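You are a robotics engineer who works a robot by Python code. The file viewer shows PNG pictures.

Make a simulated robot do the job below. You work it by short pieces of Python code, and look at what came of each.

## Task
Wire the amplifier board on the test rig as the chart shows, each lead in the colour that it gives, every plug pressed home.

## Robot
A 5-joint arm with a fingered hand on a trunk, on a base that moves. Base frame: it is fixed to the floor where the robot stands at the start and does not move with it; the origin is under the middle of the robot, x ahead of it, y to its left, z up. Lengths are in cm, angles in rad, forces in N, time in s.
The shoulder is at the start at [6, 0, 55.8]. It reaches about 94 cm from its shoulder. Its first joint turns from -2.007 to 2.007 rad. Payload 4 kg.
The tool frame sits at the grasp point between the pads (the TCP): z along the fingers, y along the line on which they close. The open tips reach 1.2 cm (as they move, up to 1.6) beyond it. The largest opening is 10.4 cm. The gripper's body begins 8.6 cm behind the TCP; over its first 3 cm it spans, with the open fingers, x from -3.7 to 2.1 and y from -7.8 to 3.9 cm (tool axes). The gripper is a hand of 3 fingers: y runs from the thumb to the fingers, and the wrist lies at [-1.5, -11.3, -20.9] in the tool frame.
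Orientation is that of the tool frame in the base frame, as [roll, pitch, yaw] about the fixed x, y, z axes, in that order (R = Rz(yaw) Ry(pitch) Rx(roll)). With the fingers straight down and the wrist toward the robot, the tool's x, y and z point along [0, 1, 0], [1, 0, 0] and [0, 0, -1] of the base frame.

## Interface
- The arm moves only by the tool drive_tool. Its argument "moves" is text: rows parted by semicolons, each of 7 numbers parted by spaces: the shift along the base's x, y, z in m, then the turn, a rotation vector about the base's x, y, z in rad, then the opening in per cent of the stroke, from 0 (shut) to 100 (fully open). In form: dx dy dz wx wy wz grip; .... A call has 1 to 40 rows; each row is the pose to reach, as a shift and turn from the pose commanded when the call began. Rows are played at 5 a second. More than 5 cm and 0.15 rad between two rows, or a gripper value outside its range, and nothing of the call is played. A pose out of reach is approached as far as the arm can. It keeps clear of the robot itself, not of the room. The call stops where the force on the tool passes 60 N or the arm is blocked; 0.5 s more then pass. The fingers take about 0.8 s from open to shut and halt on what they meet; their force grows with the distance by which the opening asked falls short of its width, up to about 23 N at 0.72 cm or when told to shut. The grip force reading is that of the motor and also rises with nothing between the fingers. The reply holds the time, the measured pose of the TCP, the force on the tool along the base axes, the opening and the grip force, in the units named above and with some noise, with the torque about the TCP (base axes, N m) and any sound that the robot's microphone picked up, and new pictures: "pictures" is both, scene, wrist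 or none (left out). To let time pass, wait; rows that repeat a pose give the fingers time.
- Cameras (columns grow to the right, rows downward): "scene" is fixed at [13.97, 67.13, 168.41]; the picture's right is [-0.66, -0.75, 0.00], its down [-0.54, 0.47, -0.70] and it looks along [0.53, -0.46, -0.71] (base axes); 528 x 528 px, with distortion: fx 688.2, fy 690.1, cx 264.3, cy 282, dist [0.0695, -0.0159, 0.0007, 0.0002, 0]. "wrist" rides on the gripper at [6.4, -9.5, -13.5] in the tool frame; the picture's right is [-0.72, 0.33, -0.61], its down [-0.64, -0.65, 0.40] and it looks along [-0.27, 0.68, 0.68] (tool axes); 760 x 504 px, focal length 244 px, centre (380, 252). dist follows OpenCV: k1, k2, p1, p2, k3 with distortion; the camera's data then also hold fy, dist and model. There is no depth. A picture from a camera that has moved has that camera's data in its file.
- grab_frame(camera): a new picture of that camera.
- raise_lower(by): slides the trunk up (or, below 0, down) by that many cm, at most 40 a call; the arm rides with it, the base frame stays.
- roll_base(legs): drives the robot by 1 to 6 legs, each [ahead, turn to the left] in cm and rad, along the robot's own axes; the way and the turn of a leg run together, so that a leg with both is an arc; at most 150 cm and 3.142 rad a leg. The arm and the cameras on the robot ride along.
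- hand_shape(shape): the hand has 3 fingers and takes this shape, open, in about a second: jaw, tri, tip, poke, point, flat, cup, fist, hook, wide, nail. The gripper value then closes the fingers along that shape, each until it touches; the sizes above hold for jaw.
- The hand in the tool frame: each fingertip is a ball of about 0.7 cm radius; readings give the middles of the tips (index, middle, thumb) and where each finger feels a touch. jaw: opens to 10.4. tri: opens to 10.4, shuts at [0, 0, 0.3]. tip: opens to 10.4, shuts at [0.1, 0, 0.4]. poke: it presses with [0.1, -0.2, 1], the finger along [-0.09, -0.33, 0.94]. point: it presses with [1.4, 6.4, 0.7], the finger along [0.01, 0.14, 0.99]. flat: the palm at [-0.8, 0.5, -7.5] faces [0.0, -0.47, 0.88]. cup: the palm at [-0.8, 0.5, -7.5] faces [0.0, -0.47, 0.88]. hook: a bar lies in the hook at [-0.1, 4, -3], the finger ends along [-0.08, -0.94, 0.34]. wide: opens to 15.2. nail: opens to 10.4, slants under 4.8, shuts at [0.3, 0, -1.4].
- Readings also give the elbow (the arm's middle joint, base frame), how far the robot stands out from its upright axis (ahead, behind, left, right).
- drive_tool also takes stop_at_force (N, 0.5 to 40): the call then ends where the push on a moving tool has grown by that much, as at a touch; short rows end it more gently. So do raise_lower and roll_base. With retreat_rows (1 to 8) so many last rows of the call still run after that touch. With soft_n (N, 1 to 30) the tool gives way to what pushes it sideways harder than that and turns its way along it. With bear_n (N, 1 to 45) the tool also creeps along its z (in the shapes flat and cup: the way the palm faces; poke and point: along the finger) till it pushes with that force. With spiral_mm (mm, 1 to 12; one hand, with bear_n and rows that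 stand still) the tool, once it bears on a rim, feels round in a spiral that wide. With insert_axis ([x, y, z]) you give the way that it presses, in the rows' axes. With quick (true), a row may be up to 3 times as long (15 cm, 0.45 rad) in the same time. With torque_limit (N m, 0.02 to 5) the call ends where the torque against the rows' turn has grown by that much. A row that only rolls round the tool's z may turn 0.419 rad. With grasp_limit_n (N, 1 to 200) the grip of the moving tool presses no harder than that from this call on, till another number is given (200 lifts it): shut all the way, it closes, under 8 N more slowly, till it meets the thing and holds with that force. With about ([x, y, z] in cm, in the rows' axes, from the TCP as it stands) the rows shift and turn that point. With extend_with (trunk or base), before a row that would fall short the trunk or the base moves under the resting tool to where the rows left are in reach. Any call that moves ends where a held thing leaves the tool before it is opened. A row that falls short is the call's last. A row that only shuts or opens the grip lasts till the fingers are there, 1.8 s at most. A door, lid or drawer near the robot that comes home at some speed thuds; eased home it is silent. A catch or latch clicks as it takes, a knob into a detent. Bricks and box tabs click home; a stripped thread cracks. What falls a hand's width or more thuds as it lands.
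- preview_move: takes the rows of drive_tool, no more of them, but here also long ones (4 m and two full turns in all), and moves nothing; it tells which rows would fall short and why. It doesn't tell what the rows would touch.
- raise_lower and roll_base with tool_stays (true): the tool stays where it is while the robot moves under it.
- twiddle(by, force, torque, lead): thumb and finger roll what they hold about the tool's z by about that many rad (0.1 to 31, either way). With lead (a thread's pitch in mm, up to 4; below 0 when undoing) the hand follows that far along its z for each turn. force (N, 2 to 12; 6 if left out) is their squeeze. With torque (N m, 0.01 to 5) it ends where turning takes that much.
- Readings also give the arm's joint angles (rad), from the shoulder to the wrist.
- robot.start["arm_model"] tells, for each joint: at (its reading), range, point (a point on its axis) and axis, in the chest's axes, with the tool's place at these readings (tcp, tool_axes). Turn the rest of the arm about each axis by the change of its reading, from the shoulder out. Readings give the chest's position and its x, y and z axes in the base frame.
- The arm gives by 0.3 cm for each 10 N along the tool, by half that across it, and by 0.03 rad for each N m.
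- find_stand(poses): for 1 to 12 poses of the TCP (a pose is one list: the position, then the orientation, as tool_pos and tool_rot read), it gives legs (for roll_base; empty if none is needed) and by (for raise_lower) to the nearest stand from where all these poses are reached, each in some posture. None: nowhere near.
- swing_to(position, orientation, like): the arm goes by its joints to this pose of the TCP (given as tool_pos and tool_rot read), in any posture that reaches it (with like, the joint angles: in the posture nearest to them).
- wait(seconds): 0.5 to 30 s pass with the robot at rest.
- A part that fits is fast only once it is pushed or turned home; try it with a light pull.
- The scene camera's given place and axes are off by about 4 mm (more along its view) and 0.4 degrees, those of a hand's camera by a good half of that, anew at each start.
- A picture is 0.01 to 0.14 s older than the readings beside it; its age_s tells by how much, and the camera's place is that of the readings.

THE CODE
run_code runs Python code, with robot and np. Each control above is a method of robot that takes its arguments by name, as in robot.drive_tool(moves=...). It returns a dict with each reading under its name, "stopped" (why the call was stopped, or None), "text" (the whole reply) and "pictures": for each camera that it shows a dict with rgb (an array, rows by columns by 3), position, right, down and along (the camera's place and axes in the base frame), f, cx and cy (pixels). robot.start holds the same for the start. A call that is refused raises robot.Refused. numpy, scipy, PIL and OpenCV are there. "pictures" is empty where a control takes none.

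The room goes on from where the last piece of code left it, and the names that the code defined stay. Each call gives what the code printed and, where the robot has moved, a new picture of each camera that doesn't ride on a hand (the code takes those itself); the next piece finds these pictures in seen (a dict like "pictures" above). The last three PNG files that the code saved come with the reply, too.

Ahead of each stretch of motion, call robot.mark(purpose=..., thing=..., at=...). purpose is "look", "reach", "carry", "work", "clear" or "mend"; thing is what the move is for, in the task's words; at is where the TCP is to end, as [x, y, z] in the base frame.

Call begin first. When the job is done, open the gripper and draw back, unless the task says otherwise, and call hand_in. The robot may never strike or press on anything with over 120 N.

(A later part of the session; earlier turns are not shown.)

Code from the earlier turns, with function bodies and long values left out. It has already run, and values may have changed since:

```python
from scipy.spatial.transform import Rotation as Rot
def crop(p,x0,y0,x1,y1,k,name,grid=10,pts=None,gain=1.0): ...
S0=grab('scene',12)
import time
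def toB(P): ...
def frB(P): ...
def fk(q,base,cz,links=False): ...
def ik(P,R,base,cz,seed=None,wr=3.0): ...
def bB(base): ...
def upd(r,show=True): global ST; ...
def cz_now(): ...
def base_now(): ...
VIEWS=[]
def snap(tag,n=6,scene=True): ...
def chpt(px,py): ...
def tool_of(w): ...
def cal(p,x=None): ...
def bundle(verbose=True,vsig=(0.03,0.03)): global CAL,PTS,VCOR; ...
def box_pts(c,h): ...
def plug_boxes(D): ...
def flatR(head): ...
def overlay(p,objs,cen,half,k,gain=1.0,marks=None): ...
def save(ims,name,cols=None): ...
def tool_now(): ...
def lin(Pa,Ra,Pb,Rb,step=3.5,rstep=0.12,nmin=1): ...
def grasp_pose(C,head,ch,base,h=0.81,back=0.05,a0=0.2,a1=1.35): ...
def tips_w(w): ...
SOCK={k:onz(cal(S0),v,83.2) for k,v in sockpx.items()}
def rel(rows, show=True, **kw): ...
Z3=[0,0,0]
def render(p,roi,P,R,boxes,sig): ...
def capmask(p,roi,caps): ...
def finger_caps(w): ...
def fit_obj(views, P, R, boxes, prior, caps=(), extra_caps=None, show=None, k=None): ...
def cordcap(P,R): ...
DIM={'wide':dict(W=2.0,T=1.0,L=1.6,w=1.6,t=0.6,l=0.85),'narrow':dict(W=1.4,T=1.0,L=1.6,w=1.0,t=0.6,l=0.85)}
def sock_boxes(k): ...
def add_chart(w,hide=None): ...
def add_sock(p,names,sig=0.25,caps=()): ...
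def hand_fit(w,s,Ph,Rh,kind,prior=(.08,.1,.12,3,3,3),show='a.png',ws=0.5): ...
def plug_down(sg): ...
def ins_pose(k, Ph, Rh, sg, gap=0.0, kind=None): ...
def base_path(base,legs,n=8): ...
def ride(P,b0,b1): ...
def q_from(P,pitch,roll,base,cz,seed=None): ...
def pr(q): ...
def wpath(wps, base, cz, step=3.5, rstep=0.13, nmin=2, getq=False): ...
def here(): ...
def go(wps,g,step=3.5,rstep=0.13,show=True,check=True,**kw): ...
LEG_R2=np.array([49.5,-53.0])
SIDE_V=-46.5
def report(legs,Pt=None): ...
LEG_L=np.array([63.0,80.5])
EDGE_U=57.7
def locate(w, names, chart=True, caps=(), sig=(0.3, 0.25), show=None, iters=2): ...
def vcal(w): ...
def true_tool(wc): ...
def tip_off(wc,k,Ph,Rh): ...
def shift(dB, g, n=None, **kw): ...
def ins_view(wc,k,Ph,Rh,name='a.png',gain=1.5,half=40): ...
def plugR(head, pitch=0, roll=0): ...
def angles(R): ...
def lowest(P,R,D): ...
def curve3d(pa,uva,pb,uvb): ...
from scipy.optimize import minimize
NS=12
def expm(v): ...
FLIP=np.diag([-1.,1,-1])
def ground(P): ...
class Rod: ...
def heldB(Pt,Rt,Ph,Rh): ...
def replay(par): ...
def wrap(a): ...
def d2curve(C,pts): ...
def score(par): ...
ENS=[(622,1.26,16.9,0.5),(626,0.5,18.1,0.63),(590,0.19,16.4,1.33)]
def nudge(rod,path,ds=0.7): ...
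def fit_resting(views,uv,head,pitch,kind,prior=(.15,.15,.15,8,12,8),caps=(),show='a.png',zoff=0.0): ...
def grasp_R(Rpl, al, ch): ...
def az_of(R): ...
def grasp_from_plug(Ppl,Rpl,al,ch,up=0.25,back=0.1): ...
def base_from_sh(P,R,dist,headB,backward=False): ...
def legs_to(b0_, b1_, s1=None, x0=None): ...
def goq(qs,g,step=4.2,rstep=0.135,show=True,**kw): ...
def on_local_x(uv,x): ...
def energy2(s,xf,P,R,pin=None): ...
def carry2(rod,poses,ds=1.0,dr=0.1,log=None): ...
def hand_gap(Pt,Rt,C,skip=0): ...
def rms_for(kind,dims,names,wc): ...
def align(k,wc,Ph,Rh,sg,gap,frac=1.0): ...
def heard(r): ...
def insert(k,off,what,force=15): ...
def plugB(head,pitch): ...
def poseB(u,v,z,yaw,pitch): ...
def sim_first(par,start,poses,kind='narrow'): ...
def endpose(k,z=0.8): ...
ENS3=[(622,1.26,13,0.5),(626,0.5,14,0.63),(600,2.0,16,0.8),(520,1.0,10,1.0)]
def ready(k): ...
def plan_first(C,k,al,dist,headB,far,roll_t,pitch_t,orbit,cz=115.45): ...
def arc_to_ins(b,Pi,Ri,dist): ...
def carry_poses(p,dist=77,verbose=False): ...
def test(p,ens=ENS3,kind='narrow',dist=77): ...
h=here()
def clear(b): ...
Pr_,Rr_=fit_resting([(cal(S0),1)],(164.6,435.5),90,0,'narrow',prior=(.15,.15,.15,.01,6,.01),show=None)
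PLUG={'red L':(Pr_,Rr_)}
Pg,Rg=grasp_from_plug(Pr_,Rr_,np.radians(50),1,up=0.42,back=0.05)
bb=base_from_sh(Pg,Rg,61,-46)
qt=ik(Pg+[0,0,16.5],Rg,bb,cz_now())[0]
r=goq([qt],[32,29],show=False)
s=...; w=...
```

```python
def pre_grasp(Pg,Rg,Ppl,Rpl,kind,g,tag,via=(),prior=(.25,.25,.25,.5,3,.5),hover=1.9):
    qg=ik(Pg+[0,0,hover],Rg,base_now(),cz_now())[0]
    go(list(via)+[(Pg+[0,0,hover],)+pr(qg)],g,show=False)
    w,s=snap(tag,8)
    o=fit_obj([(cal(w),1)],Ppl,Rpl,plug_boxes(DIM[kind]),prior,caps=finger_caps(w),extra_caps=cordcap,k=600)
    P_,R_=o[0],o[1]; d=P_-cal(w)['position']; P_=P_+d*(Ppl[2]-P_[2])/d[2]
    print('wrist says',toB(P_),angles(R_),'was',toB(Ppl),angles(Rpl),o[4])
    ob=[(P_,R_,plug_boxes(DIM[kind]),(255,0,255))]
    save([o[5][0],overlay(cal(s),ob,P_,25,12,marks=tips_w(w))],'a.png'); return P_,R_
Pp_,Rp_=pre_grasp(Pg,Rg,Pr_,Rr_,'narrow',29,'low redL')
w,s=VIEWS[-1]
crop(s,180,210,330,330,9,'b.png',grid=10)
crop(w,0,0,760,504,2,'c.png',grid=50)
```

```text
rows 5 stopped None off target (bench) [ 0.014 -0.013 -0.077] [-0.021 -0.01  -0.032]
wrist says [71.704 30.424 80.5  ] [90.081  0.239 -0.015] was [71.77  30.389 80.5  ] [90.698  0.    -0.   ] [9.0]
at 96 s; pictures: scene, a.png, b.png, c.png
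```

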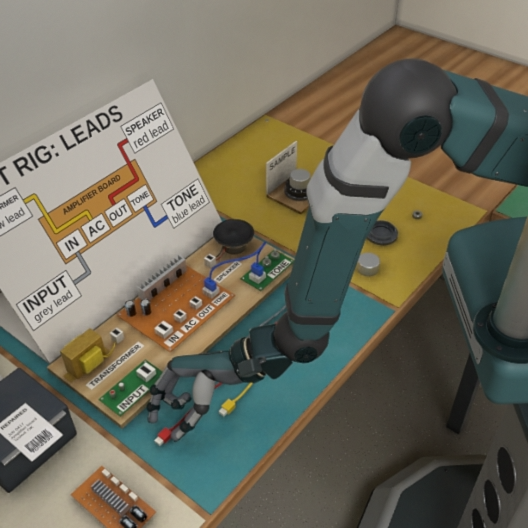

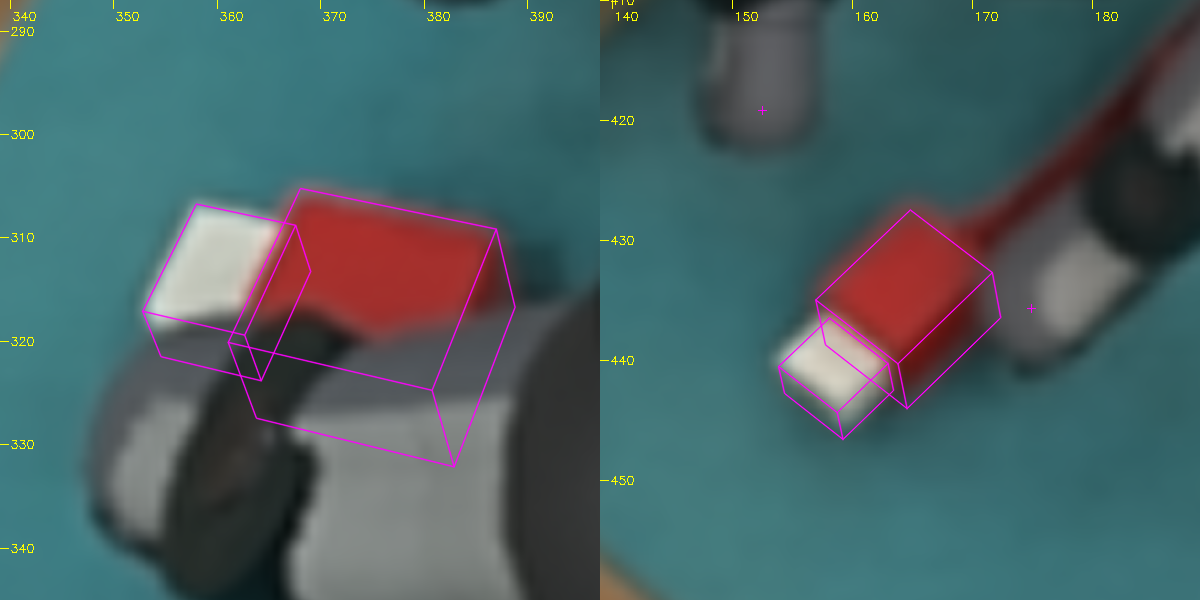

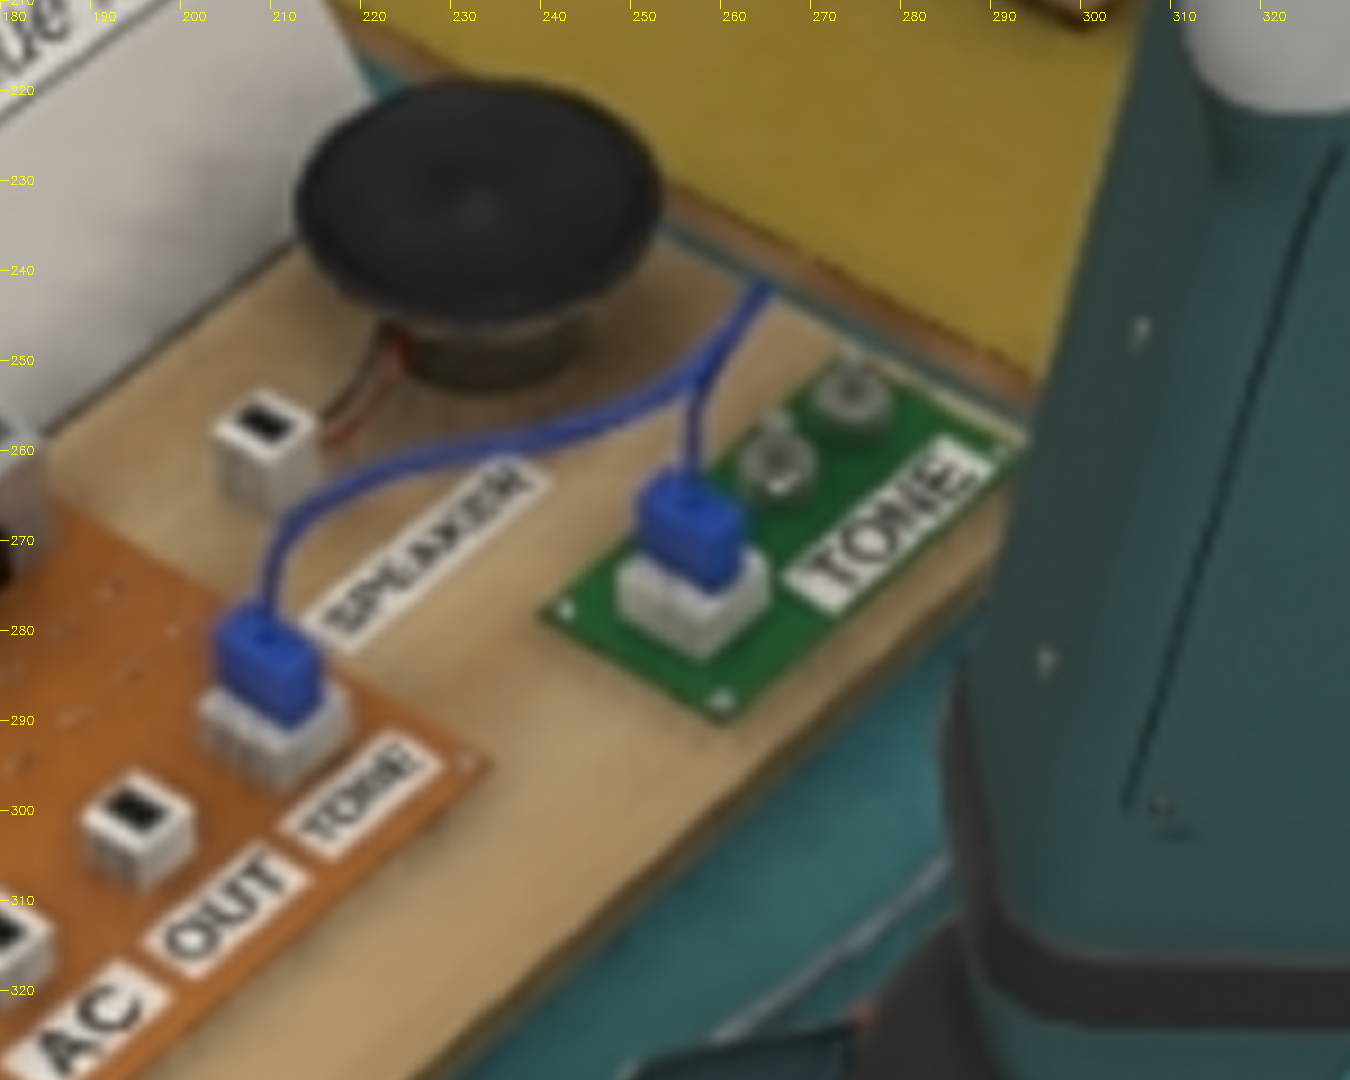

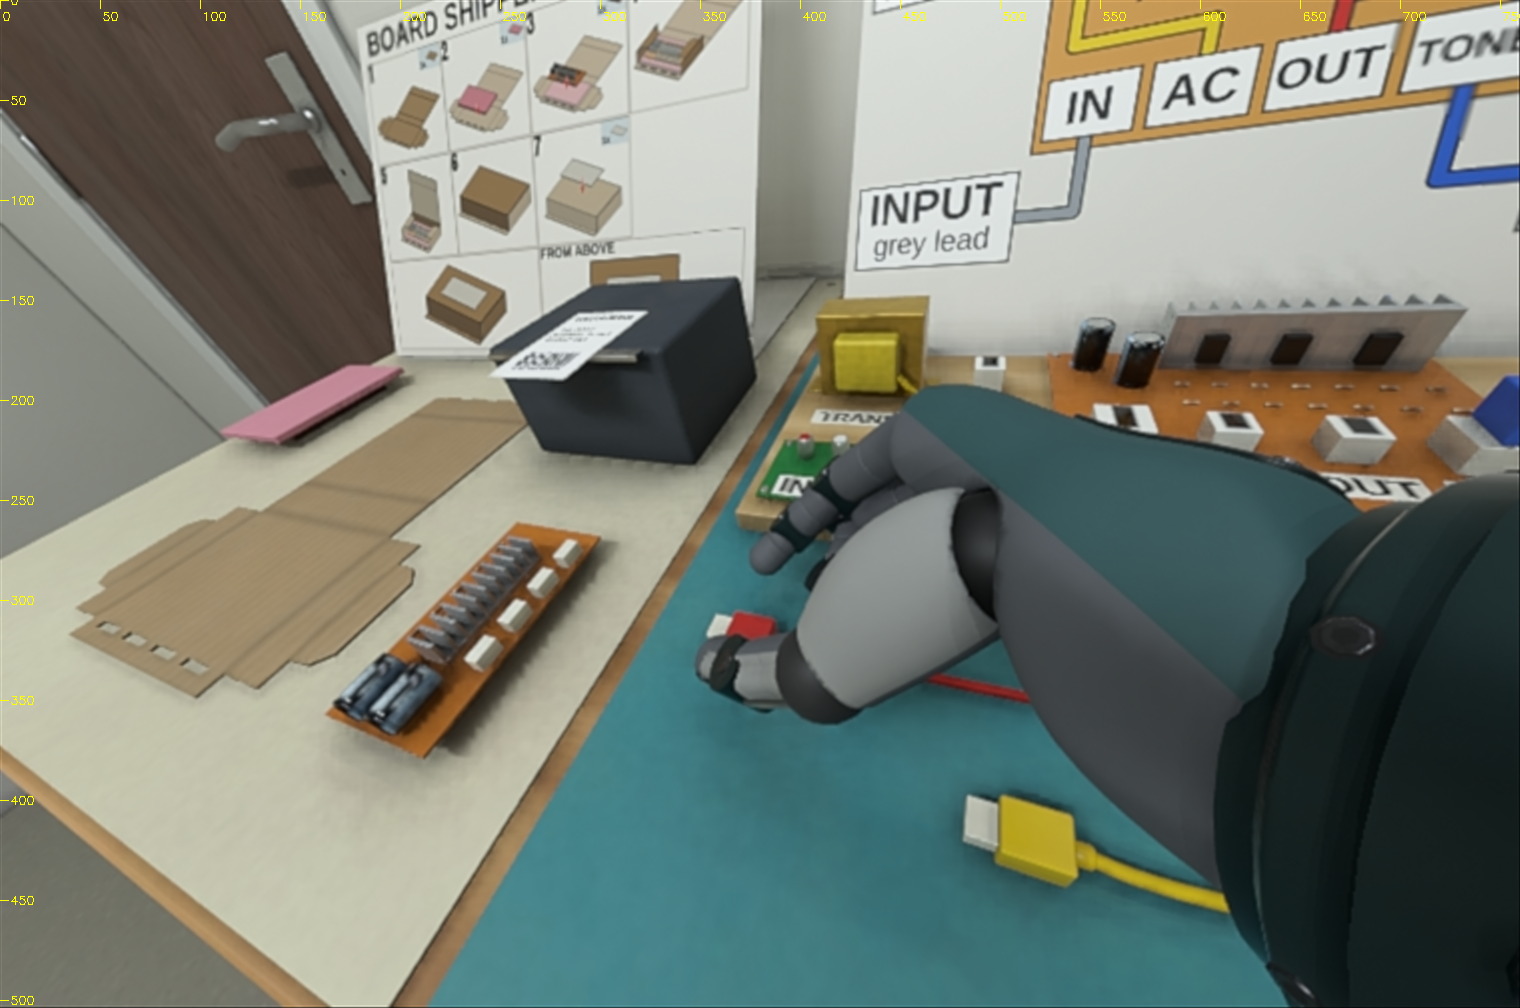

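```python
wA=cal([v[0] for v in VIEWS if v[0]['tag']=='after blue'][0]); sA=cal(VIEWS[-1][1])
legT=[(385,388.5),(396,386.5),(408,389),(422,398),(436,413),(450,428),(463,438),(474,446),(476,447.5)]
leg2=[(421,429),(433,426.5),(445,427.5),(457,431),(468,437),(475,444),(476,447.5)]
c1=curve3d(wA,[(388,388),(396,386.5),(408,389),(422,398),(436,413),(447,426),(456,437),(465,444.5),(473,448)],sA,[(209.5,280),(210,273),(213.5,267),(221,262.5),(235,259.5),(247,256.3),(257,251),(262,245),(265,241.5)])
c2=curve3d(wA,[(425,428),(435,426.5),(447,428),(459,432),(469,438),(476,445)],sA,[(256.7,265),(256.8,258),(258,251),(262,245),(265,241.5)])
for p_,e in c1+c2[::-1]: print(p_.round(1),round(e,1))
crop(wA,360,360,490,470,9,'a.png')
```

```text
[84.7  6.2 85.6] 0.0
[84.5  6.2 86.9] 0.0
[85.3  1.6 86. ] 0.0
[83.   4.  89.1] 0.0
[81.1  3.8 90.5] 0.0
[79.8  2.8 91. ] 0.0
[77.1 13.5 96.2] 0.1
[76.5 14.1 96.9] 0.2
[76.1 14.4 97.5] 0.0
[77.8  0.9 93.2] 0.0
[78.7 -0.7 92. ] 0.0
[79.6 -1.6 90.6] 0.0
[80.3 -1.5 89.1] 0.0
[80.9 -1.8 87.3] 0.0
[81.  -1.8 85.7] 0.0
at 96 s; pictures: a.png
```

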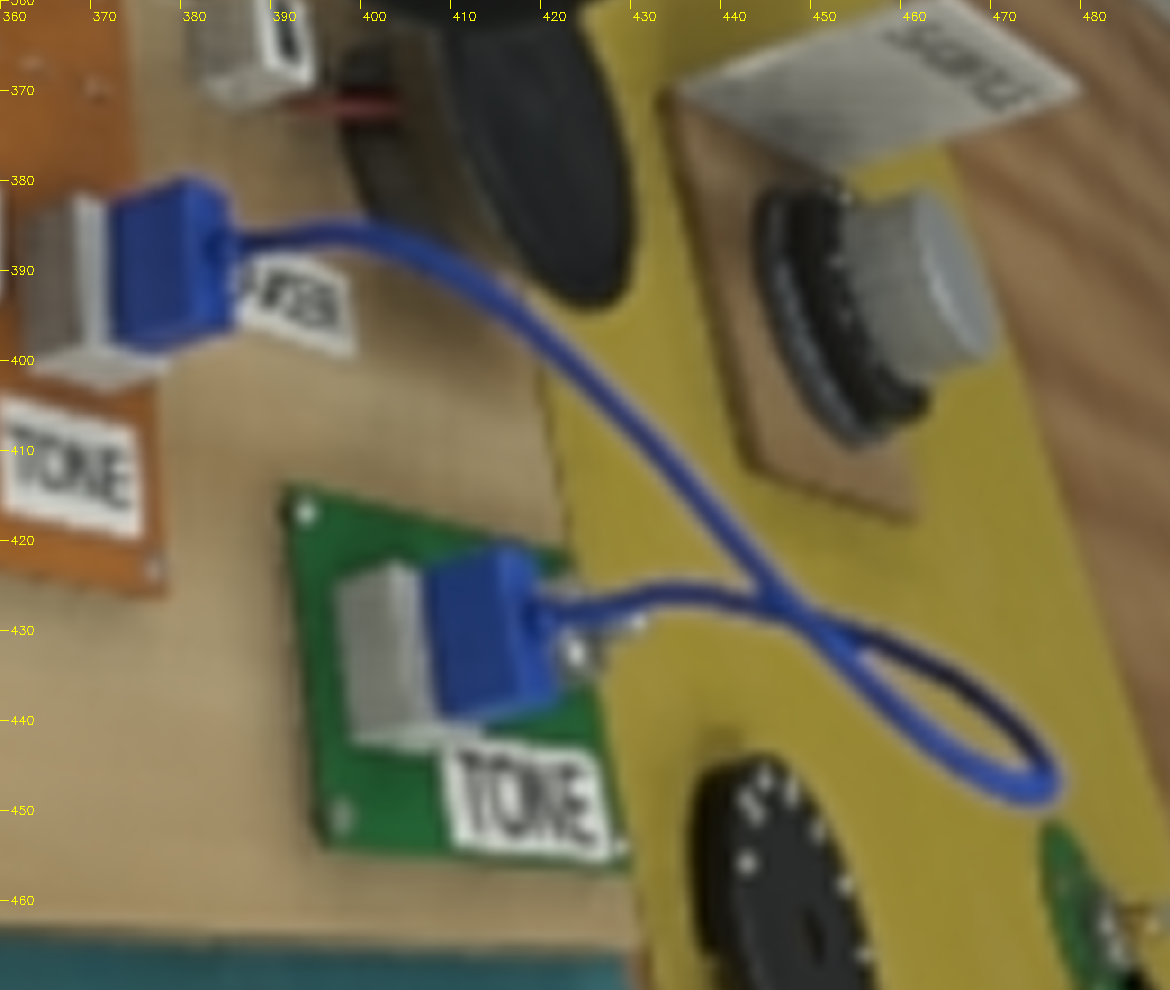

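```python
BLUE=np.array([[85.08,5.76,84.6],[84.6,6.0,87],[83,4.7,89.3],[81,3.8,90.6],[78.8,3.2,92],[77.8,0.9,93.2],[78.7,-0.7,92],[80.3,-1.5,89.1],[81.1,-2,86],[81.18,-2.1,84.6]])
def plan_here(C,k,Pg,Rg,Ph,Rh,far,roll_t,pitch_t,orbit):
    Pi,Ri=ins_pose(k,Ph,Rh,1); b=base_now()
    return dict(Pg=Pg,Rg=Rg,Ph=Ph,Rh=Rh,b=b,qg=ik(Pg,Rg,b,cz_now())[0],Pi=Pi,Ri=Ri,far=far,roll_t=roll_t,pitch_t=pitch_t,orbit=orbit,cz=cz_now(),C=C)
Pg,Rg=grasp_from_plug(Pp_,Rp_,np.radians(50),1,up=0.42,back=0.05); Ph,Rh=Rg.T@(Pp_-Pg),Rg.T@Rp_
t0=time.time()
for far,roll_t,orb in(([70,39,89.5],-0.9,[([85,20,88.5],0.7)]),([70,39,89.5],-0.4,[([85,20,88.5],0.9)]),([68,41,90],-0.9,[([84.5,20,88],0.9)])):
    p=plan_here((71.74,30.35),'OUT',Pg,Rg,Ph,Rh,far,roll_t,2.22,orb); print(far,roll_t); test(p)
print(time.time()-t0)
```

```text
[70, 39, 89.5] -0.9
pick base [ 28.092 -12.401 -47.355] [-1.63  1.09  1.89 -0.87  1.11] leg [-87.01   -1.598] end [  32.347   65.53  -138.895] tool after [82.603 22.257 89.5  ] far q1 -1.83
    [73.7 18.1 81. ] [-147.   18. -108.] mid [83.4 18.7 88. ]
    [73.9 18.2 80.9] [-148.   15.  -92.] mid [83.6 18.8 87.8]
    [72.9 15.  80.6] [85. 12. -2.] mid [76.5  6.1 87.5]
    [73.3 16.7 80.7] [-145.    6.  -95.] mid [83.4 18.7 86.6]
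[70, 39, 89.5] -0.4
pick base [ 28.092 -12.401 -47.355] [-1.63  1.09  1.89 -0.87  1.11] leg [-87.01   -1.598] end [  32.347   65.53  -138.895] tool after [82.603 22.257 89.5  ] far q1 -1.8
    [73.7 13.9 80.7] [78. 16. -5.] mid [76.8  5.5 88.1]
    [73.7 13.8 80.6] [80. 14. -2.] mid [76.9  5.3 87.9]
    [73.5 13.7 80.7] [ 83.  13. -10.] mid [77.   5.2 87.7]
    [74.3 13.8 80.6] [81.  7. -9.] mid [77.2  4.7 87. ]
[68, 41, 90] -0.9
pick base [ 28.092 -12.401 -47.355] [-1.63  1.09  1.89 -0.87  1.11] leg [-87.01   -1.598] end [  32.347   65.53  -138.895] tool after [84.656 24.202 90.   ] far q1 -1.87
    [72.4 18.1 80.7] [83. 16.  4.] mid [75.7  8.7 87.6]
    [72.4 18.  80.7] [83. 16.  1.] mid [75.8  8.6 87.6]
    [72.3 17.6 80.6] [87. 12.  2.] mid [75.8  8.  87.2]
    [72.8 17.5 80.6] [85. 10. -0.] mid [75.9  7.7 86.8]
38.74091577529907
at 96 s; pictures: none, as the robot has not moved
```

```python
t0=time.time()
for far,roll_t,orb in(([65,38.5,89],-0.5,[([84,21,88],0.8)]),([66,38,88],-0.6,[([84,21,87.5],0.8)]),([63,38,88.5],-0.6,[([83,22,88],0.8)]),([66,39,88.5],-0.25,[([84,21,88],0.9)]),([66,39,88.5],-0.8,[([84,21,88],0.9)])):
    p=plan_here((71.74,30.35),'OUT',Pg,Rg,Ph,Rh,far,roll_t,2.22,orb); print(far,roll_t); test(p)
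print(time.time()-t0)
```

```text
[65, 38.5, 89] -0.5
pick base [ 28.092 -12.401 -47.355] [-1.63  1.09  1.89 -0.87  1.11] leg [-87.01   -1.598] end [  32.347   65.53  -138.895] tool after [82.237 27.268 89.   ] far q1 -1.87
    [72.6 16.6 81. ] [-140.   20. -125.] mid [82.  18.3 88.3]
    [72.8 17.  80.9] [-142.   15.  -94.] mid [82.4 18.5 87.8]
    [72.2 13.9 80.6] [91. 13. -3.] mid [76.8  5.4 87.6]
    [72.9 14.1 80.6] [89.  9. -3.] mid [76.9  5.1 87. ]
[66, 38, 88] -0.6
pick base [ 28.092 -12.401 -47.355] [-1.63  1.09  1.89 -0.87  1.11] leg [-87.01   -1.598] end [  32.347   65.53  -138.895] tool after [81.71  26.282 88.   ] far q1 -1.86
    [72.5 12.9 80.7] [89. 17. -5.] mid [77.1  5.  88.1]
    [72.5 13.1 80.7] [89. 15. -2.] mid [77.1  5.  87.8]
    [72.4 13.  80.7] [91. 14. -7.] mid [77.1  4.8 87.8]
    [73.2 13.1 80.6] [90.  8. -8.] mid [77.4  4.3 87. ]
[63, 38, 88.5] -0.6
pick base [ 28.092 -12.401 -47.355] [-1.63  1.09  1.89 -0.87  1.11] leg [-87.01   -1.598] end [  32.347   65.53  -138.895] tool after [81.791 29.281 88.5  ] far q1 -1.9
    [72.1 16.5 81. ] [-140.   22. -135.] mid [81.5 18.1 88.4]
    [72.3 16.5 81. ] [-139.   22. -141.] mid [81.6 18.1 88.5]
    [71.7 13.8 80.6] [95. 13. -2.] mid [76.7  5.5 87.6]
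    [71.9 15.3 80.9] [-139.    9. -122.] mid [81.7 18.3 87. ]
[66, 39, 88.5] -0.25
pick base [ 28.092 -12.401 -47.355] [-1.63  1.09  1.89 -0.87  1.11] leg [-87.01   -1.598] end [  32.347   65.53  -138.895] tool after [82.71  26.255 88.5  ] far q1 -1.84
    [67.3  7.6 80.8] [139.  20.   4.] mid [77.2  4.2 87.7]
    [72.7 16.  80.8] [-137.   14.  -93.] mid [82.1 18.4 87.8]
    [72.3 13.3 80.6] [91. 14. -4.] mid [77.   5.1 87.7]
    [72.2 15.3 80.7] [-139.    6. -101.] mid [82.1 18.4 86.6]
[66, 39, 88.5] -0.8
pick base [ 28.092 -12.401 -47.355] [-1.63  1.09  1.89 -0.87  1.11] leg [-87.01   -1.598] end [  32.347   65.53  -138.895] tool after [82.71  26.255 88.5  ] far q1 -1.88
    [72.7 17.5 81. ] [-145.   21. -126.] mid [82.3 18.4 88.3]
    [72.9 17.8 80.9] [-146.   16.  -95.] mid [82.7 18.6 87.8]
    [72.  16.  80.9] [-142.   14. -131.] mid [81.7 18.2 87.6]
    [72.6 14.7 80.6] [90.  9. -3.] mid [76.6  5.6 86.9]
69.53679609298706
at 96 s; pictures: none, as the robot has not moved
```

```python
def lean(rod):
    C=rod.prev[:NS+1]; a,b_=C[-1],C[0]; e=(b_-a)/np.linalg.norm(b_-a); m=(C[3:10]-a).mean(0); m-=e*(m@e)
    right=np.cross(e,[0,0,1.]); right/=np.linalg.norm(right); up=np.cross(right,e)
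    return np.degrees(np.arctan2(m@right,m@up))
def trace(p,par,kind='narrow',dist=77,every=1):
    poses=carry_poses(p,dist); rod=Rod(par,kind); rod.step(*poseB(*p['C'],80.5,0,0))
    for i,x in enumerate(poses):
        rod.run([x]); f=rod.free(); d=f[0]-x[0]
        if i%every==0: print(i,x[0].round(1),'dir',round(np.degrees(np.arctan2(d[1],d[0]))),'dist',round(np.hypot(d[0],d[1]),1),'lean',round(lean(rod)),f[0].round(1),f[1].round(),'twist',round(np.degrees(rod.x[:,2].sum())))
p=plan_here((71.74,30.35),'OUT',Pg,Rg,Ph,Rh,[65,38.5,89],-0.5,2.22,[([84,21,88],0.8)]); trace(p,ENS3[1])
```

```text
0 [71.7 30.4 81.6] dir -90 dist 26.2 lean 178 [71.7  4.2 80.5] [-90.  -2.  -0.] twist 0
1 [71.7 30.4 83. ] dir -90 dist 26.0 lean 178 [71.7  4.4 80.5] [-90.  -3.  -0.] twist 0
2 [71.7 30.4 83.7] dir -90 dist 25.9 lean 178 [71.7  4.5 80.5] [-90.  -3.  -0.] twist 0
3 [71.7 30.5 84.1] dir -90 dist 25.8 lean 178 [71.7  4.7 80.5] [-90.  -3.  -0.] twist 0
4 [71.6 30.5 84.6] dir -90 dist 25.7 lean 177 [71.7  4.8 80.5] [-90.  -2.  -0.] twist 0
5 [71.5 30.6 85.1] dir -90 dist 25.6 lean 175 [71.7  5.  80.5] [-90.  -2.   0.] twist 0
6 [71.4 30.8 85.5] dir -89 dist 25.5 lean 172 [71.7  5.2 80.5] [-90.  -1.   0.] twist -1
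7 [71.2 31.  85.9] dir -89 dist 25.4 lean 167 [71.7  5.6 80.5] [-90.  -1.   0.] twist -2
8 [71.  31.2 86.3] dir -88 dist 25.3 lean 160 [71.7  6.  80.5] [-90.  -0.   0.] twist -3
9 [70.8 31.6 86.7] dir -88 dist 25.1 lean 150 [71.8  6.5 80.5] [-90.   0.   0.] twist -4
10 [70.4 32.  87.1] dir -87 dist 25.0 lean 135 [71.8  7.  80.5] [-90.   1.   0.] twist -6
11 [70.1 32.4 87.3] dir -86 dist 24.8 lean 116 [71.8  7.7 80.5] [-90.   2.   0.] twist -8
12 [69.7 32.9 87.6] dir -85 dist 24.6 lean 95 [71.8  8.4 80.5] [-90.   3.   1.] twist -9
13 [69.2 33.5 87.8] dir -84 dist 24.3 lean 76 [71.8  9.3 80.5] [-90.   6.   1.] twist -11
14 [68.8 34.1 88. ] dir -83 dist 24.1 lean 62 [71.8 10.2 80.6] [-89.   8.   1.] twist -13
15 [68.3 34.7 88.1] dir -81 dist 23.8 lean 54 [71.8 11.2 80.6] [-89.  11.   1.] twist -16
16 [67.8 35.3 88.3] dir -80 dist 23.4 lean 48 [71.9 12.2 80.6] [-89.  12.   1.] twist -19
17 [67.3 36.  88.3] dir -79 dist 23.1 lean 44 [71.9 13.3 80.7] [-88.  14.   1.] twist -22
18 [66.9 36.6 88.4] dir -77 dist 22.7 lean 40 [71.9 14.4 80.7] [-87.  16.   2.] twist -24
19 [66.4 37.2 88.5] dir -76 dist 22.3 lean 37 [71.8 15.5 80.7] [-86.  17.   3.] twist -26
20 [66.1 37.7 88.5] dir -75 dist 22.0 lean 34 [71.8 16.5 80.8] [-86.  19.   4.] twist -28
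21 [65.7 38.2 88.5] dir -74 dist 21.7 lean 31 [71.8 17.3 80.8] [-85.  21.   6.] twist -30
22 [65.5 38.5 88.6] dir -73 dist 21.5 lean 28 [71.7 17.9 80.9] [-84.  22.  12.] twist -27
23 [67.7 38.8 88.6] dir -79 dist 21.3 lean 29 [71.9 17.9 80.9] [-92.  23.   5.] twist -28
24 [70.  38.7 88.6] dir -84 dist 21.0 lean 30 [72.1 17.8 80.9] [-100.   25.    4.] twist -23
25 [72.2 38.2 88.6] dir -90 dist 20.6 lean 31 [72.3 17.6 80.9] [-110.   27.    3.] twist -17
26 [74.4 37.4 88.6] dir -95 dist 20.1 lean 31 [72.5 17.4 81. ] [-120.   29.    0.] twist -10
27 [76.3 36.2 88.6] dir -101 dist 19.5 lean 31 [72.6 17.1 81.1] [-131.   33.   -3.] twist -4
28 [78.1 34.8 88.6] dir -107 dist 18.8 lean 28 [72.7 16.8 81.2] [-142.   40.   -8.] twist -1
29 [79.6 33.1 88.6] dir -113 dist 18.0 lean 22 [72.5 16.5 81.4] [-153.   52.  -13.] twist -2
30 [80.8 31.1 88.6] dir -120 dist 17.3 lean 12 [72.2 16.2 81.6] [-160.   69.  -17.] twist -11
31 [81.7 29.  88.6] dir -127 dist 16.4 lean 6 [71.8 16.  81.6] [-167.   81.  -22.] twist -18
32 [82.3 26.8 88.6] dir -134 dist 15.3 lean 3 [71.6 15.9 81.6] [ 103.   87. -110.] twist -23
33 [82.7 25.8 88.4] dir -138 dist 14.9 lean 5 [71.6 15.8 81.6] [113.  86. -99.] twist -30
34 [83.2 24.  88.2] dir -140 dist 14.0 lean 35 [72.6 14.9 81.3] [140.  40. -78.] twist -14
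35 [83.9 21.4 87.8] dir -149 dist 13.1 lean 43 [72.6 14.6 81.2] [134.  30. -84.] twist -21
36 [84.4 18.3 87.3] dir -162 dist 12.5 lean 47 [72.5 14.4 81. ] [121.  24. -81.] twist -25
37 [84.8 14.8 86.8] dir -178 dist 12.5 lean 45 [72.3 14.4 81.1] [104.  26. -56.] twist -16
38 [85.  11.7 86.3] dir 168 dist 12.8 lean 44 [72.4 14.3 80.9] [92. 25. -7.] twist 15
39 [85.1  9.6 85.9] dir 160 dist 13.6 lean 45 [72.3 14.3 80.8] [89. 23. -5.] twist 4
40 [85.1  9.6 83.8] dir 149 dist 14.4 lean -49 [72.8 17.  80.9] [-142.   15.  -94.] twist 34
at 96 s; pictures: none, as the robot has not moved
```

```python
def energy3(s,xf,P,R,pin=None):
    E,g=energy2(s,xf,P,R,pin)
    if s.prev is not None and getattr(s,'x0',None) is not None:
        d=xf-s.x0; K=250.; E+=0.5*K*d@d; g=g+K*d
    return E,g
Rod.energy=energy3
def step3(s,P,R,pin=None,it=2):
    if s.prev is not None:
        ps,Fs,F,J=s.fk(s.x,s.P,s.R); s.x=s.x.copy(); s.x[0]=Rot.from_matrix((R@FLIP).T@Fs[1]).as_rotvec()
    for k in range(it):
        s.x0=s.x.ravel().copy()
        r=minimize(s.energy,s.x.ravel(),args=(P,R,pin),jac=True,method='BFGS',options=dict(maxiter=80,gtol=0.05,hess_inv0=s.H if getattr(s,'H',None) is not None else np.eye(s.x.size)*1e-5))
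        H=(r.hess_inv+r.hess_inv.T)/2; s.H=H if np.linalg.eigvalsh(H).min()>1e-12 else None
        s.x=r.x.reshape(-1,3); s.energy(r.x,P,R,pin); s.N=s._N.copy() if s.prev is None else 0.4*s.N+0.6*s._N
    s.prev=s._pts.copy(); s.P,s.R=P,R; return s
Rod.step=step3
for par in ENS+[(600,2.0,20,0.8)]:
    rod,a=replay(par)
    for k in range(4): rod.step(rod.P,rod.R)
    print(par,a[0].round(1),a[1].round(),rod.free()[0].round(1),rod.free()[1].round())
def test(p,ens=ENS3,kind='narrow',dist=77,verbose=True):
    poses=carry_poses(p,dist,verbose); out=[]
    for par in ens:
        rod=Rod(par,kind); rod.step(*poseB(*p['C'],80.5,0,0)); ml=99;mp=0;mr=0
        for x in poses+poses[-1:]*3:
            rod.run([x]); f=rod.free(); mp=max(mp,f[1][1]); mr=max(mr,abs(f[1][2]))
            if np.linalg.norm((f[0]-x[0])[:2])<20: ml=min(ml,lean(rod))
        out.append(rod); print('   ',f[0].round(1),f[1].round(),'mid',rod.prev[6].round(1),'min lean',round(ml),'max pitch',round(mp),'max roll',round(mr))
    return out
t0=time.time()
for far,roll_t,pt,orb in(([66,38,88],-0.6,2.22,[([84,21,87.5],0.8)]),([68,39,87],-0.8,2.22,[([85,21,87],0.9)]),([69,39,87],-0.5,2.0,[([86,21,87],0.9)]),([69,39,87],-0.8,2.0,[([86,21,87],0.9)]),([69,39,87],-0.8,2.5,[([86,21,87],0.5)])):
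    p=plan_here((71.74,30.35),'OUT',Pg,Rg,Ph,Rh,far,roll_t,pt,orb); print(far,roll_t,pt); test(p)
print(time.time()-t0)
```

```text
(622, 1.26, 16.9, 0.5) [63.4  1.  80.8] [-74.  17.   7.] [63.5 -2.8 80.7] [135.  17.   1.]
(626, 0.5, 18.1, 0.63) [63.3  0.9 80.7] [-75.  16.   1.] [65.  -2.8 80.7] [127.  17.  -1.]
(590, 0.19, 16.4, 1.33) [63.2  0.7 80.7] [-78.  15.   1.] [64.4  0.1 81.5] [-166.   64.   -1.]
(600, 2.0, 20, 0.8) [63.3  0.9 80.8] [-78.  16.   9.] [64.5 -3.  80.7] [133.  15.  -0.]
[66, 38, 88] -0.6 2.22
pick base [ 28.092 -12.401 -47.355] [-1.63  1.09  1.89 -0.87  1.11] leg [-87.01   -1.598] end [  32.347   65.53  -138.895] tool after [81.71  26.282 88.   ] far q1 -1.86
    [72.6 13.2 80.7] [88. 17. -6.] mid [77.   5.1 88.1] min lean 14 max pitch 69 max roll 78
    [72.3 13.2 80.9] [ 91.  16. -47.] mid [77.1  5.  88. ] min lean 25 max pitch 52 max roll 88
    [72.5 13.  80.7] [91. 14. -9.] mid [77.1  4.8 87.8] min lean 34 max pitch 34 max roll 80
    [73.1 13.1 80.8] [ 91.   6. -33.] mid [77.5  4.2 86.8] min lean 42 max pitch 23 max roll 89
[68, 39, 87] -0.8 2.22
pick base [ 28.092 -12.401 -47.355] [-1.63  1.09  1.89 -0.87  1.11] leg [-87.01   -1.598] end [  32.347   65.53  -138.895] tool after [82.656 24.256 87.   ] far q1 -1.85
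    [72.8 13.8 80.7] [85. 16. -4.] mid [76.8  5.5 88. ] min lean 24 max pitch 44 max roll 79
    [72.8 13.9 80.8] [ 86.  17. -20.] mid [76.9  5.5 88.1] min lean 28 max pitch 41 max roll 82
    [72.6 13.6 80.6] [88. 14. -4.] mid [76.9  5.3 87.7] min lean 21 max pitch 33 max roll 79
    [73.3 13.8 80.7] [ 87.   8. -17.] mid [77.1  4.8 87. ] min lean 30 max pitch 28 max roll 88
[69, 39, 87] -0.5 2.0
pick base [ 28.092 -12.401 -47.355] [-1.63  1.09  1.89 -0.87  1.11] leg [-87.01   -1.598] end [  32.347   65.53  -138.895] tool after [82.629 23.256 87.   ] far q1 -1.82
    [69.1  9.1 80.8] [123.  19.  -3.] mid [77.6  3.9 87.9] min lean -34 max pitch 67 max roll 128
    [71.4 15.1 80.8] [-136.   21. -170.] mid [80.6 17.6 88.3] min lean -45 max pitch 85 max roll 180
    [70.8 15.2 80.9] [-139.   19. -153.] mid [80.4 17.6 88.1] min lean -53 max pitch 35 max roll 177
    [72.5 12.1 80.8] [ 96.   9. -28.] mid [77.8  3.7 87. ] min lean 39 max pitch 22 max roll 75
[69, 39, 87] -0.8 2.0
pick base [ 28.092 -12.401 -47.355] [-1.63  1.09  1.89 -0.87  1.11] leg [-87.01   -1.598] end [  32.347   65.53  -138.895] tool after [82.629 23.256 87.   ] far q1 -1.84
    [70.8 15.8 81. ] [-142.   24. -157.] mid [80.4 17.5 88.4] min lean -53 max pitch 44 max roll 180
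    [71.1 15.9 80.8] [-141.   22. -172.] mid [80.6 17.7 88.3] min lean -53 max pitch 40 max roll 180
    [70.8 15.8 80.9] [-142.   20. -153.] mid [80.6 17.7 88.1] min lean -54 max pitch 32 max roll 179
    [70.8 15.8 80.8] [-143.   15. -155.] mid [80.8 18.  87.4] min lean -58 max pitch 24 max roll 180
[69, 39, 87] -0.8 2.5
pick base [ 28.092 -12.401 -47.355] [-1.63  1.09  1.89 -0.87  1.11] leg [-87.01   -1.598] end [  32.347   65.53  -138.895] tool after [82.629 23.256 87.   ] far q1 -1.84
    [75.9 16.2 80.6] [61. 12. -5.] mid [76.2  7.3 87.8] min lean 45 max pitch 22 max roll 121
    [74.9 16.  80.9] [ 72.  11. -65.] mid [76.4  6.6 87.6] min lean 45 max pitch 21 max roll 101
    [75.5 16.  80.6] [66. 10. -4.] mid [76.3  6.9 87.6] min lean 46 max pitch 19 max roll 111
    [75.7 15.9 80.6] [ 69.   5. -18.] mid [76.5  6.2 86.7] min lean 49 max pitch 16 max roll 105
49.53288698196411
at 96 s; pictures: none, as the robot has not moved
```

```python
t0=time.time()
for far,roll_t,pt,orb in(([64,38,88],-0.3,2.55,[([83,20,88],0.3)]),([64,38,88],0.1,2.7,[([83,20,88],0.3)]),([64,38,88],-0.5,2.4,[([83,20,88],0.3)]),([64,38,88],0.3,2.9,[([83,20,88],0.3)]),([66,40,89],-0.2,2.45,[([83,20,88],0.3)]),([62,36,87],-0.3,2.55,[([82,19,87.5],0.3)])):
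    p=plan_here((71.74,30.35),'OUT',Pg,Rg,Ph,Rh,far,roll_t,pt,orb); print(far,roll_t,pt); test(p,dist=74)
print(time.time()-t0)
```

```text
[64, 38, 88] -0.3 2.55
pick base [ 28.092 -12.401 -47.355] [-1.63  1.09  1.89 -0.87  1.11] leg [-85.538  -1.668] end [  34.896   63.255 -142.922] tool after [81.575 22.627 88.   ] far q1 -1.86
    [74.  14.7 80.7] [76. 15. -5.] mid [76.6  6.  88. ] min lean 50 max pitch 19 max roll 135
    [73.4 14.4 80.8] [ 84.  12. -73.] mid [76.9  5.4 87.6] min lean 53 max pitch 16 max roll 146
    [73.7 14.9 80.6] [79. 12. -4.] mid [76.5  6.  87.6] min lean 52 max pitch 16 max roll 124
    [73.9 15.  80.6] [ 80.   8. -11.] mid [76.7  5.5 86.9] min lean 58 max pitch 13 max roll 129
[64, 38, 88] 0.1 2.7
pick base [ 28.092 -12.401 -47.355] [-1.63  1.09  1.89 -0.87  1.11] leg [-85.538  -1.668] end [  34.896   63.255 -142.922] tool after [81.575 22.627 88.   ] far q1 -1.84
    [73.  13.7 80.7] [84. 17. -6.] mid [76.9  5.4 88.1] min lean 49 max pitch 20 max roll 149
    [72.6 13.5 80.8] [ 90.  12. -78.] mid [77.1  4.9 87.6] min lean 53 max pitch 16 max roll 175
    [73.2 14.  80.6] [85. 13. -7.] mid [76.8  5.4 87.7] min lean 52 max pitch 16 max roll 141
    [73.4 14.2 80.7] [ 85.   8. -20.] mid [77.  5. 87.] min lean 58 max pitch 11 max roll 165
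[64, 38, 88] -0.5 2.4
pick base [ 28.092 -12.401 -47.355] [-1.63  1.09  1.89 -0.87  1.11] leg [-85.538  -1.668] end [  34.896   63.255 -142.922] tool after [81.575 22.627 88.   ] far q1 -1.88
    [73.4 14.4 80.7] [80. 16. -5.] mid [76.7  5.8 88. ] min lean 47 max pitch 22 max roll 112
    [72.8 14.3 80.9] [ 86.  15. -57.] mid [76.8  5.5 87.9] min lean 47 max pitch 21 max roll 100
    [73.7 14.5 80.6] [80. 12. -8.] mid [76.7  5.6 87.7] min lean 49 max pitch 20 max roll 110
    [74.  14.7 80.7] [ 81.   7. -21.] mid [76.9  5.3 86.8] min lean 55 max pitch 16 max roll 106
[64, 38, 88] 0.3 2.9
pick base [ 28.092 -12.401 -47.355] [-1.63  1.09  1.89 -0.87  1.11] leg [-85.538  -1.668] end [  34.896   63.255 -142.922] tool after [81.575 22.627 88.   ] far q1 -1.83
    [71.1 12.  80.7] [100.  18.  -4.] mid [77.2  4.7 88. ] min lean 47 max pitch 24 max roll 141
    [72.6 13.4 80.8] [ 91.  11. -81.] mid [77.2  4.8 87.5] min lean 54 max pitch 15 max roll 179
    [73.3 13.9 80.7] [ 85.  13. -10.] mid [76.9  5.2 87.7] min lean 52 max pitch 16 max roll 166
    [73.6 14.4 80.7] [ 84.   8. -22.] mid [77.   5.1 86.9] min lean 58 max pitch 10 max roll 178
[66, 40, 89] -0.2 2.45
pick base [ 28.092 -12.401 -47.355] [-1.63  1.09  1.89 -0.87  1.11] leg [-85.538  -1.668] end [  34.896   63.255 -142.922] tool after [83.371 20.443 89.   ] far q1 -1.85
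    [73.9 15.7 80.7] [75. 14. -2.] mid [76.3  6.8 87.8] min lean 50 max pitch 20 max roll 113
    [73.6 15.6 80.9] [ 79.  16. -39.] mid [76.4  6.5 88. ] min lean 51 max pitch 18 max roll 100
    [74.  16.1 80.6] [76. 12. -2.] mid [76.2  6.9 87.5] min lean 53 max pitch 17 max roll 109
    [74.2 16.2 80.5] [77.  8. -3.] mid [76.3  6.5 86.9] min lean 58 max pitch 14 max roll 102
[62, 36, 87] -0.3 2.55
pick base [ 28.092 -12.401 -47.355] [-1.63  1.09  1.89 -0.87  1.11] leg [-85.538  -1.668] end [  34.896   63.255 -142.922] tool after [79.778 24.812 87.   ] far q1 -1.88
    [73.3 12.6 80.9] [ 87.  15. -26.] mid [77.5  4.4 88.1] min lean 50 max pitch 16 max roll 133
    [72.6 12.2 80.8] [ 95.  11. -84.] mid [77.7  4.  87.5] min lean 54 max pitch 15 max roll 163
    [73.2 13.1 80.7] [ 87.  12. -19.] mid [77.3  4.6 87.7] min lean 52 max pitch 14 max roll 122
    [73.1 13.1 80.8] [ 92.   5. -38.] mid [77.6  4.1 86.7] min lean 60 max pitch 11 max roll 133
60.296130657196045
at 96 s; pictures: none, as the robot has not moved
```

```python
def take(Pg,Ppl,Rpl,kind,g,tag,what,at,lift=([0,0,0.6],[0,0,1.6],[0,0,2.8]),zmin=None,ws=0.4):
    Pg=Pg.copy()
    if zmin: Pg[2]=max(Pg[2],zmin)
    P,R=tool_now(); d=toB(Pg-P)
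    shift([d*0.55+[d[0]*0.45,d[1]*0.45,0],d+[0,0,0.35],d+[0,0,0.15],d,d],g,stop_at_force=3,show=False); print(ST['stopped'],toB(tool_now()[0]-Pg),ST.get('touch'),ST['force'])
    w,s=snap('at '+tag,6)
    o=fit_obj([(cal(w),1)],Ppl,Rpl,plug_boxes(DIM[kind]),[.1,.1,.1,3,3,3],caps=finger_caps(w),extra_caps=cordcap,show='b.png',k=600)
    P,R=tool_now(); Ph,Rh=R.T@(o[0]-P),R.T@o[1]; inp=Rh.T@(np.array([0.05,0,0.27])-Ph); print('pinch in plug axes (w,t,d)',inp,angles(o[1]))
    if abs(inp[0])>0.45 or abs(inp[1])>0.55 or abs(inp[2])>0.35: print('NOT CLOSED'); return None,None
    rel([(Z3,Z3,DIM[kind]['W']*10+2),(Z3,Z3,0)],show=False); print(ST['width'],ST['gripper_force'],ST.get('touch'))
    robot.mark(purpose='carry',thing=what,at=[float(x) for x in at])
    shift(list(lift),0,show=False); print(ST['stopped'],ST['width'],ST['gripper_force'],ST.get('touch'),ST['fingertips'])
    w,s=snap('lift '+tag,8)
    t=ST.get('touch'); yc=(t[0][1]+t[2][1])/2 if t and t[0] and t[2] else 0.03
    Ph=Ph-[0,Ph[1]-0.5*(yc+0.03),0]
    return hand_fit(w,s if ws else None,Ph,Rh,kind,prior=(.05,.15,.15,5,4,4),ws=ws)
Ph,Rh=take(Pg,Pp_,Rp_,'narrow',29,'redL','red lead, left plug to the amplifier OUT socket',SOCK['OUT']+[0,0,1.0],zmin=81.1)
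print(Ph,Rh)
```

```text
stopped in row 5: the force on the tool changed by as much as was asked; the commanded pose now lies on the row's line, as far along as the tool got [ 0.02  -0.017  0.126] [None, None, [-0.51, -2.55, 1.25]] [0.2, -0.9, 0.9]
pinch in plug axes (w,t,d) [0.026 0.536 0.018] [91.059 -1.005 -1.572]
1.56 22.5 [[0.06, 0.74, 0.18], None, [0.02, -0.7, 0.25]]
None 1.37 22.6 [[0.05, 0.72, 0.24], None, [0.11, -0.71, 0.2]] [[0.19, 1.07, 0.29], [-0.73, -0.25, -5.8], [-0.08, -1.04, 0.2]]
moved in hand [-0.012  0.051  0.016  0.797  3.949 -1.691] sd [0.028 0.039 0.018 1.028 1.077 1.723] [8.4, 10.6]
[-0.316  0.028  0.586] [[-0.092  0.761  0.642]
 [-0.996 -0.06  -0.072]
 [-0.017 -0.646  0.763]]
at 100 s; pictures: scene, b.png, a.png
```

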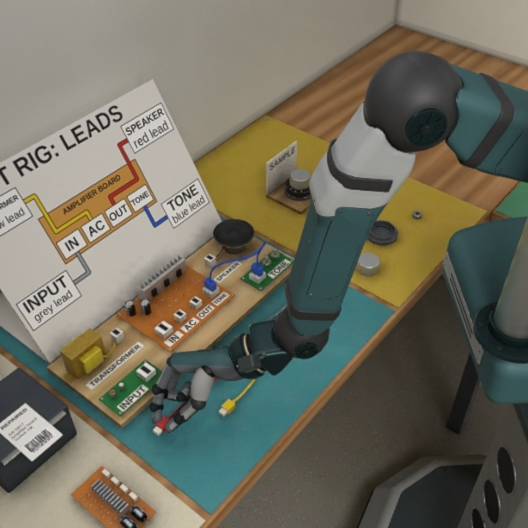

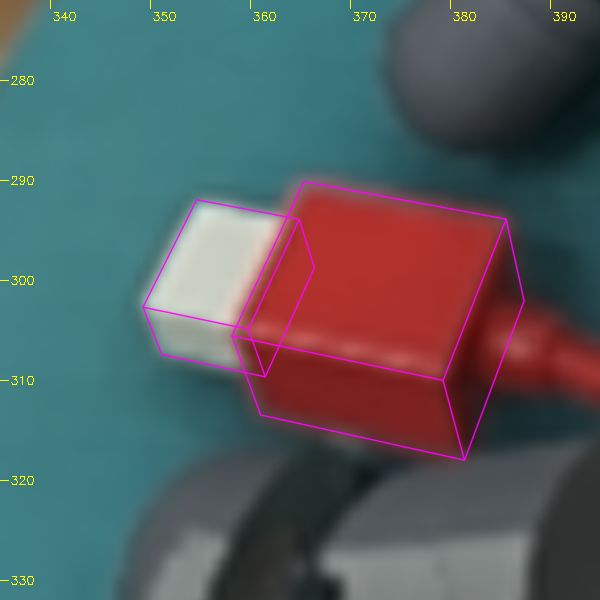

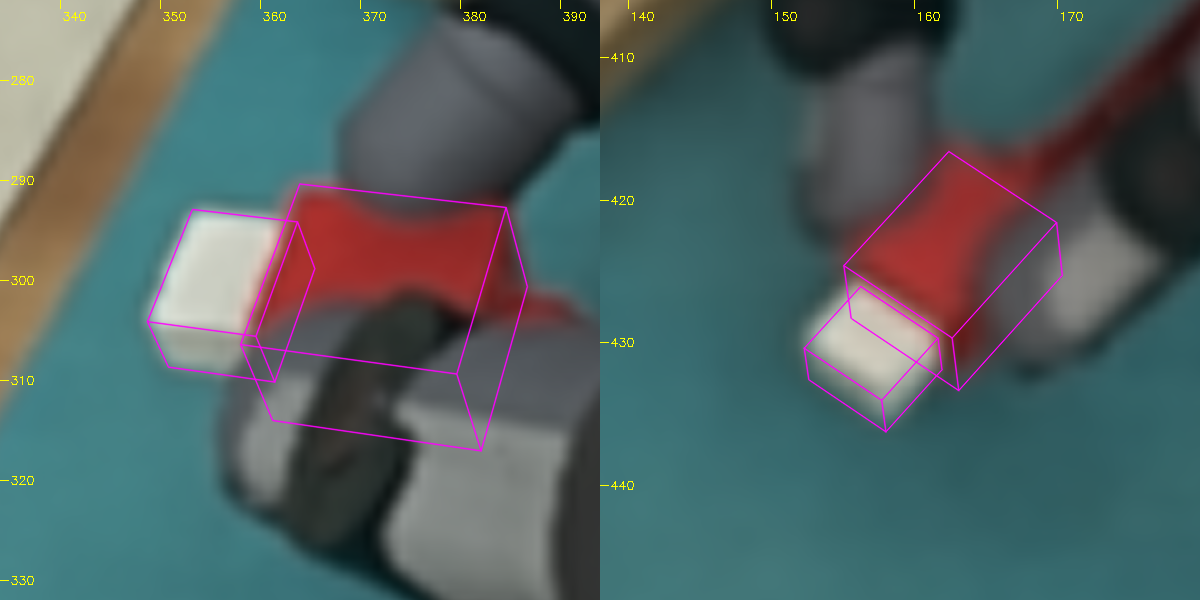

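```python
go([(frB([64.5,38,88]),2.42,-0.45)],0,show=False); print(ST['width'],ST.get('touch'))
w,s=snap('far redL',8)
Ph_,Rh_=hand_fit(w,None,Ph,Rh,'narrow',prior=(.05,.1,.1,3,3,3)); print(Ph_)
crop(s,120,260,360,480,6,'b.png',grid=20)
Pi,Ri=ins_pose('OUT',Ph_,Rh_,1); print(az_of(Ri))
for dist in(74,77):
    leg=arc_to_ins(base_now(),Pi,Ri,dist); be=report([leg]); print(ik(Pi,Ri,be,cz_now())[0])
```

```text
rows 16 stopped None off target (bench) [-0.1    0.192  0.193] [-0.017  0.087 -0.06 ]
1.36 [[0.15, 0.77, 0.31], None, [0.24, -0.71, 0.21]]
moved in hand [ 0.023  0.081  0.096 -2.711 -6.579  8.732] sd [0.035 0.053 0.028 0.81  1.245 1.451] [20.8]
[-0.195 -0.007  0.606]
(np.float64(-37.87739323121781), np.float64(37.80608685880779))
legs [[-82.333, -1.611]] end [  32.633   61.179 -139.685] min clear [ 3.579 18.623  6.493 16.4  ]
tool path [[64.4, 38.3], [70.8, 37.5], [76.4, 34.3], [80.2, 29.1], [81.8, 22.9]]
[-1.777  1.113  1.349 -0.231 -1.029]
legs [[-83.775, -1.538]] end [  29.965   63.348 -135.455] min clear [ 6.489 18.623  7.722 16.4  ]
tool path [[64.4, 38.3], [69.8, 38.7], [75.0, 37.1], [79.2, 33.6], [81.8, 28.8]]
[-1.703  1.188  1.182 -0.139 -1.029]
at 105 s; pictures: scene, a.png, b.png
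```

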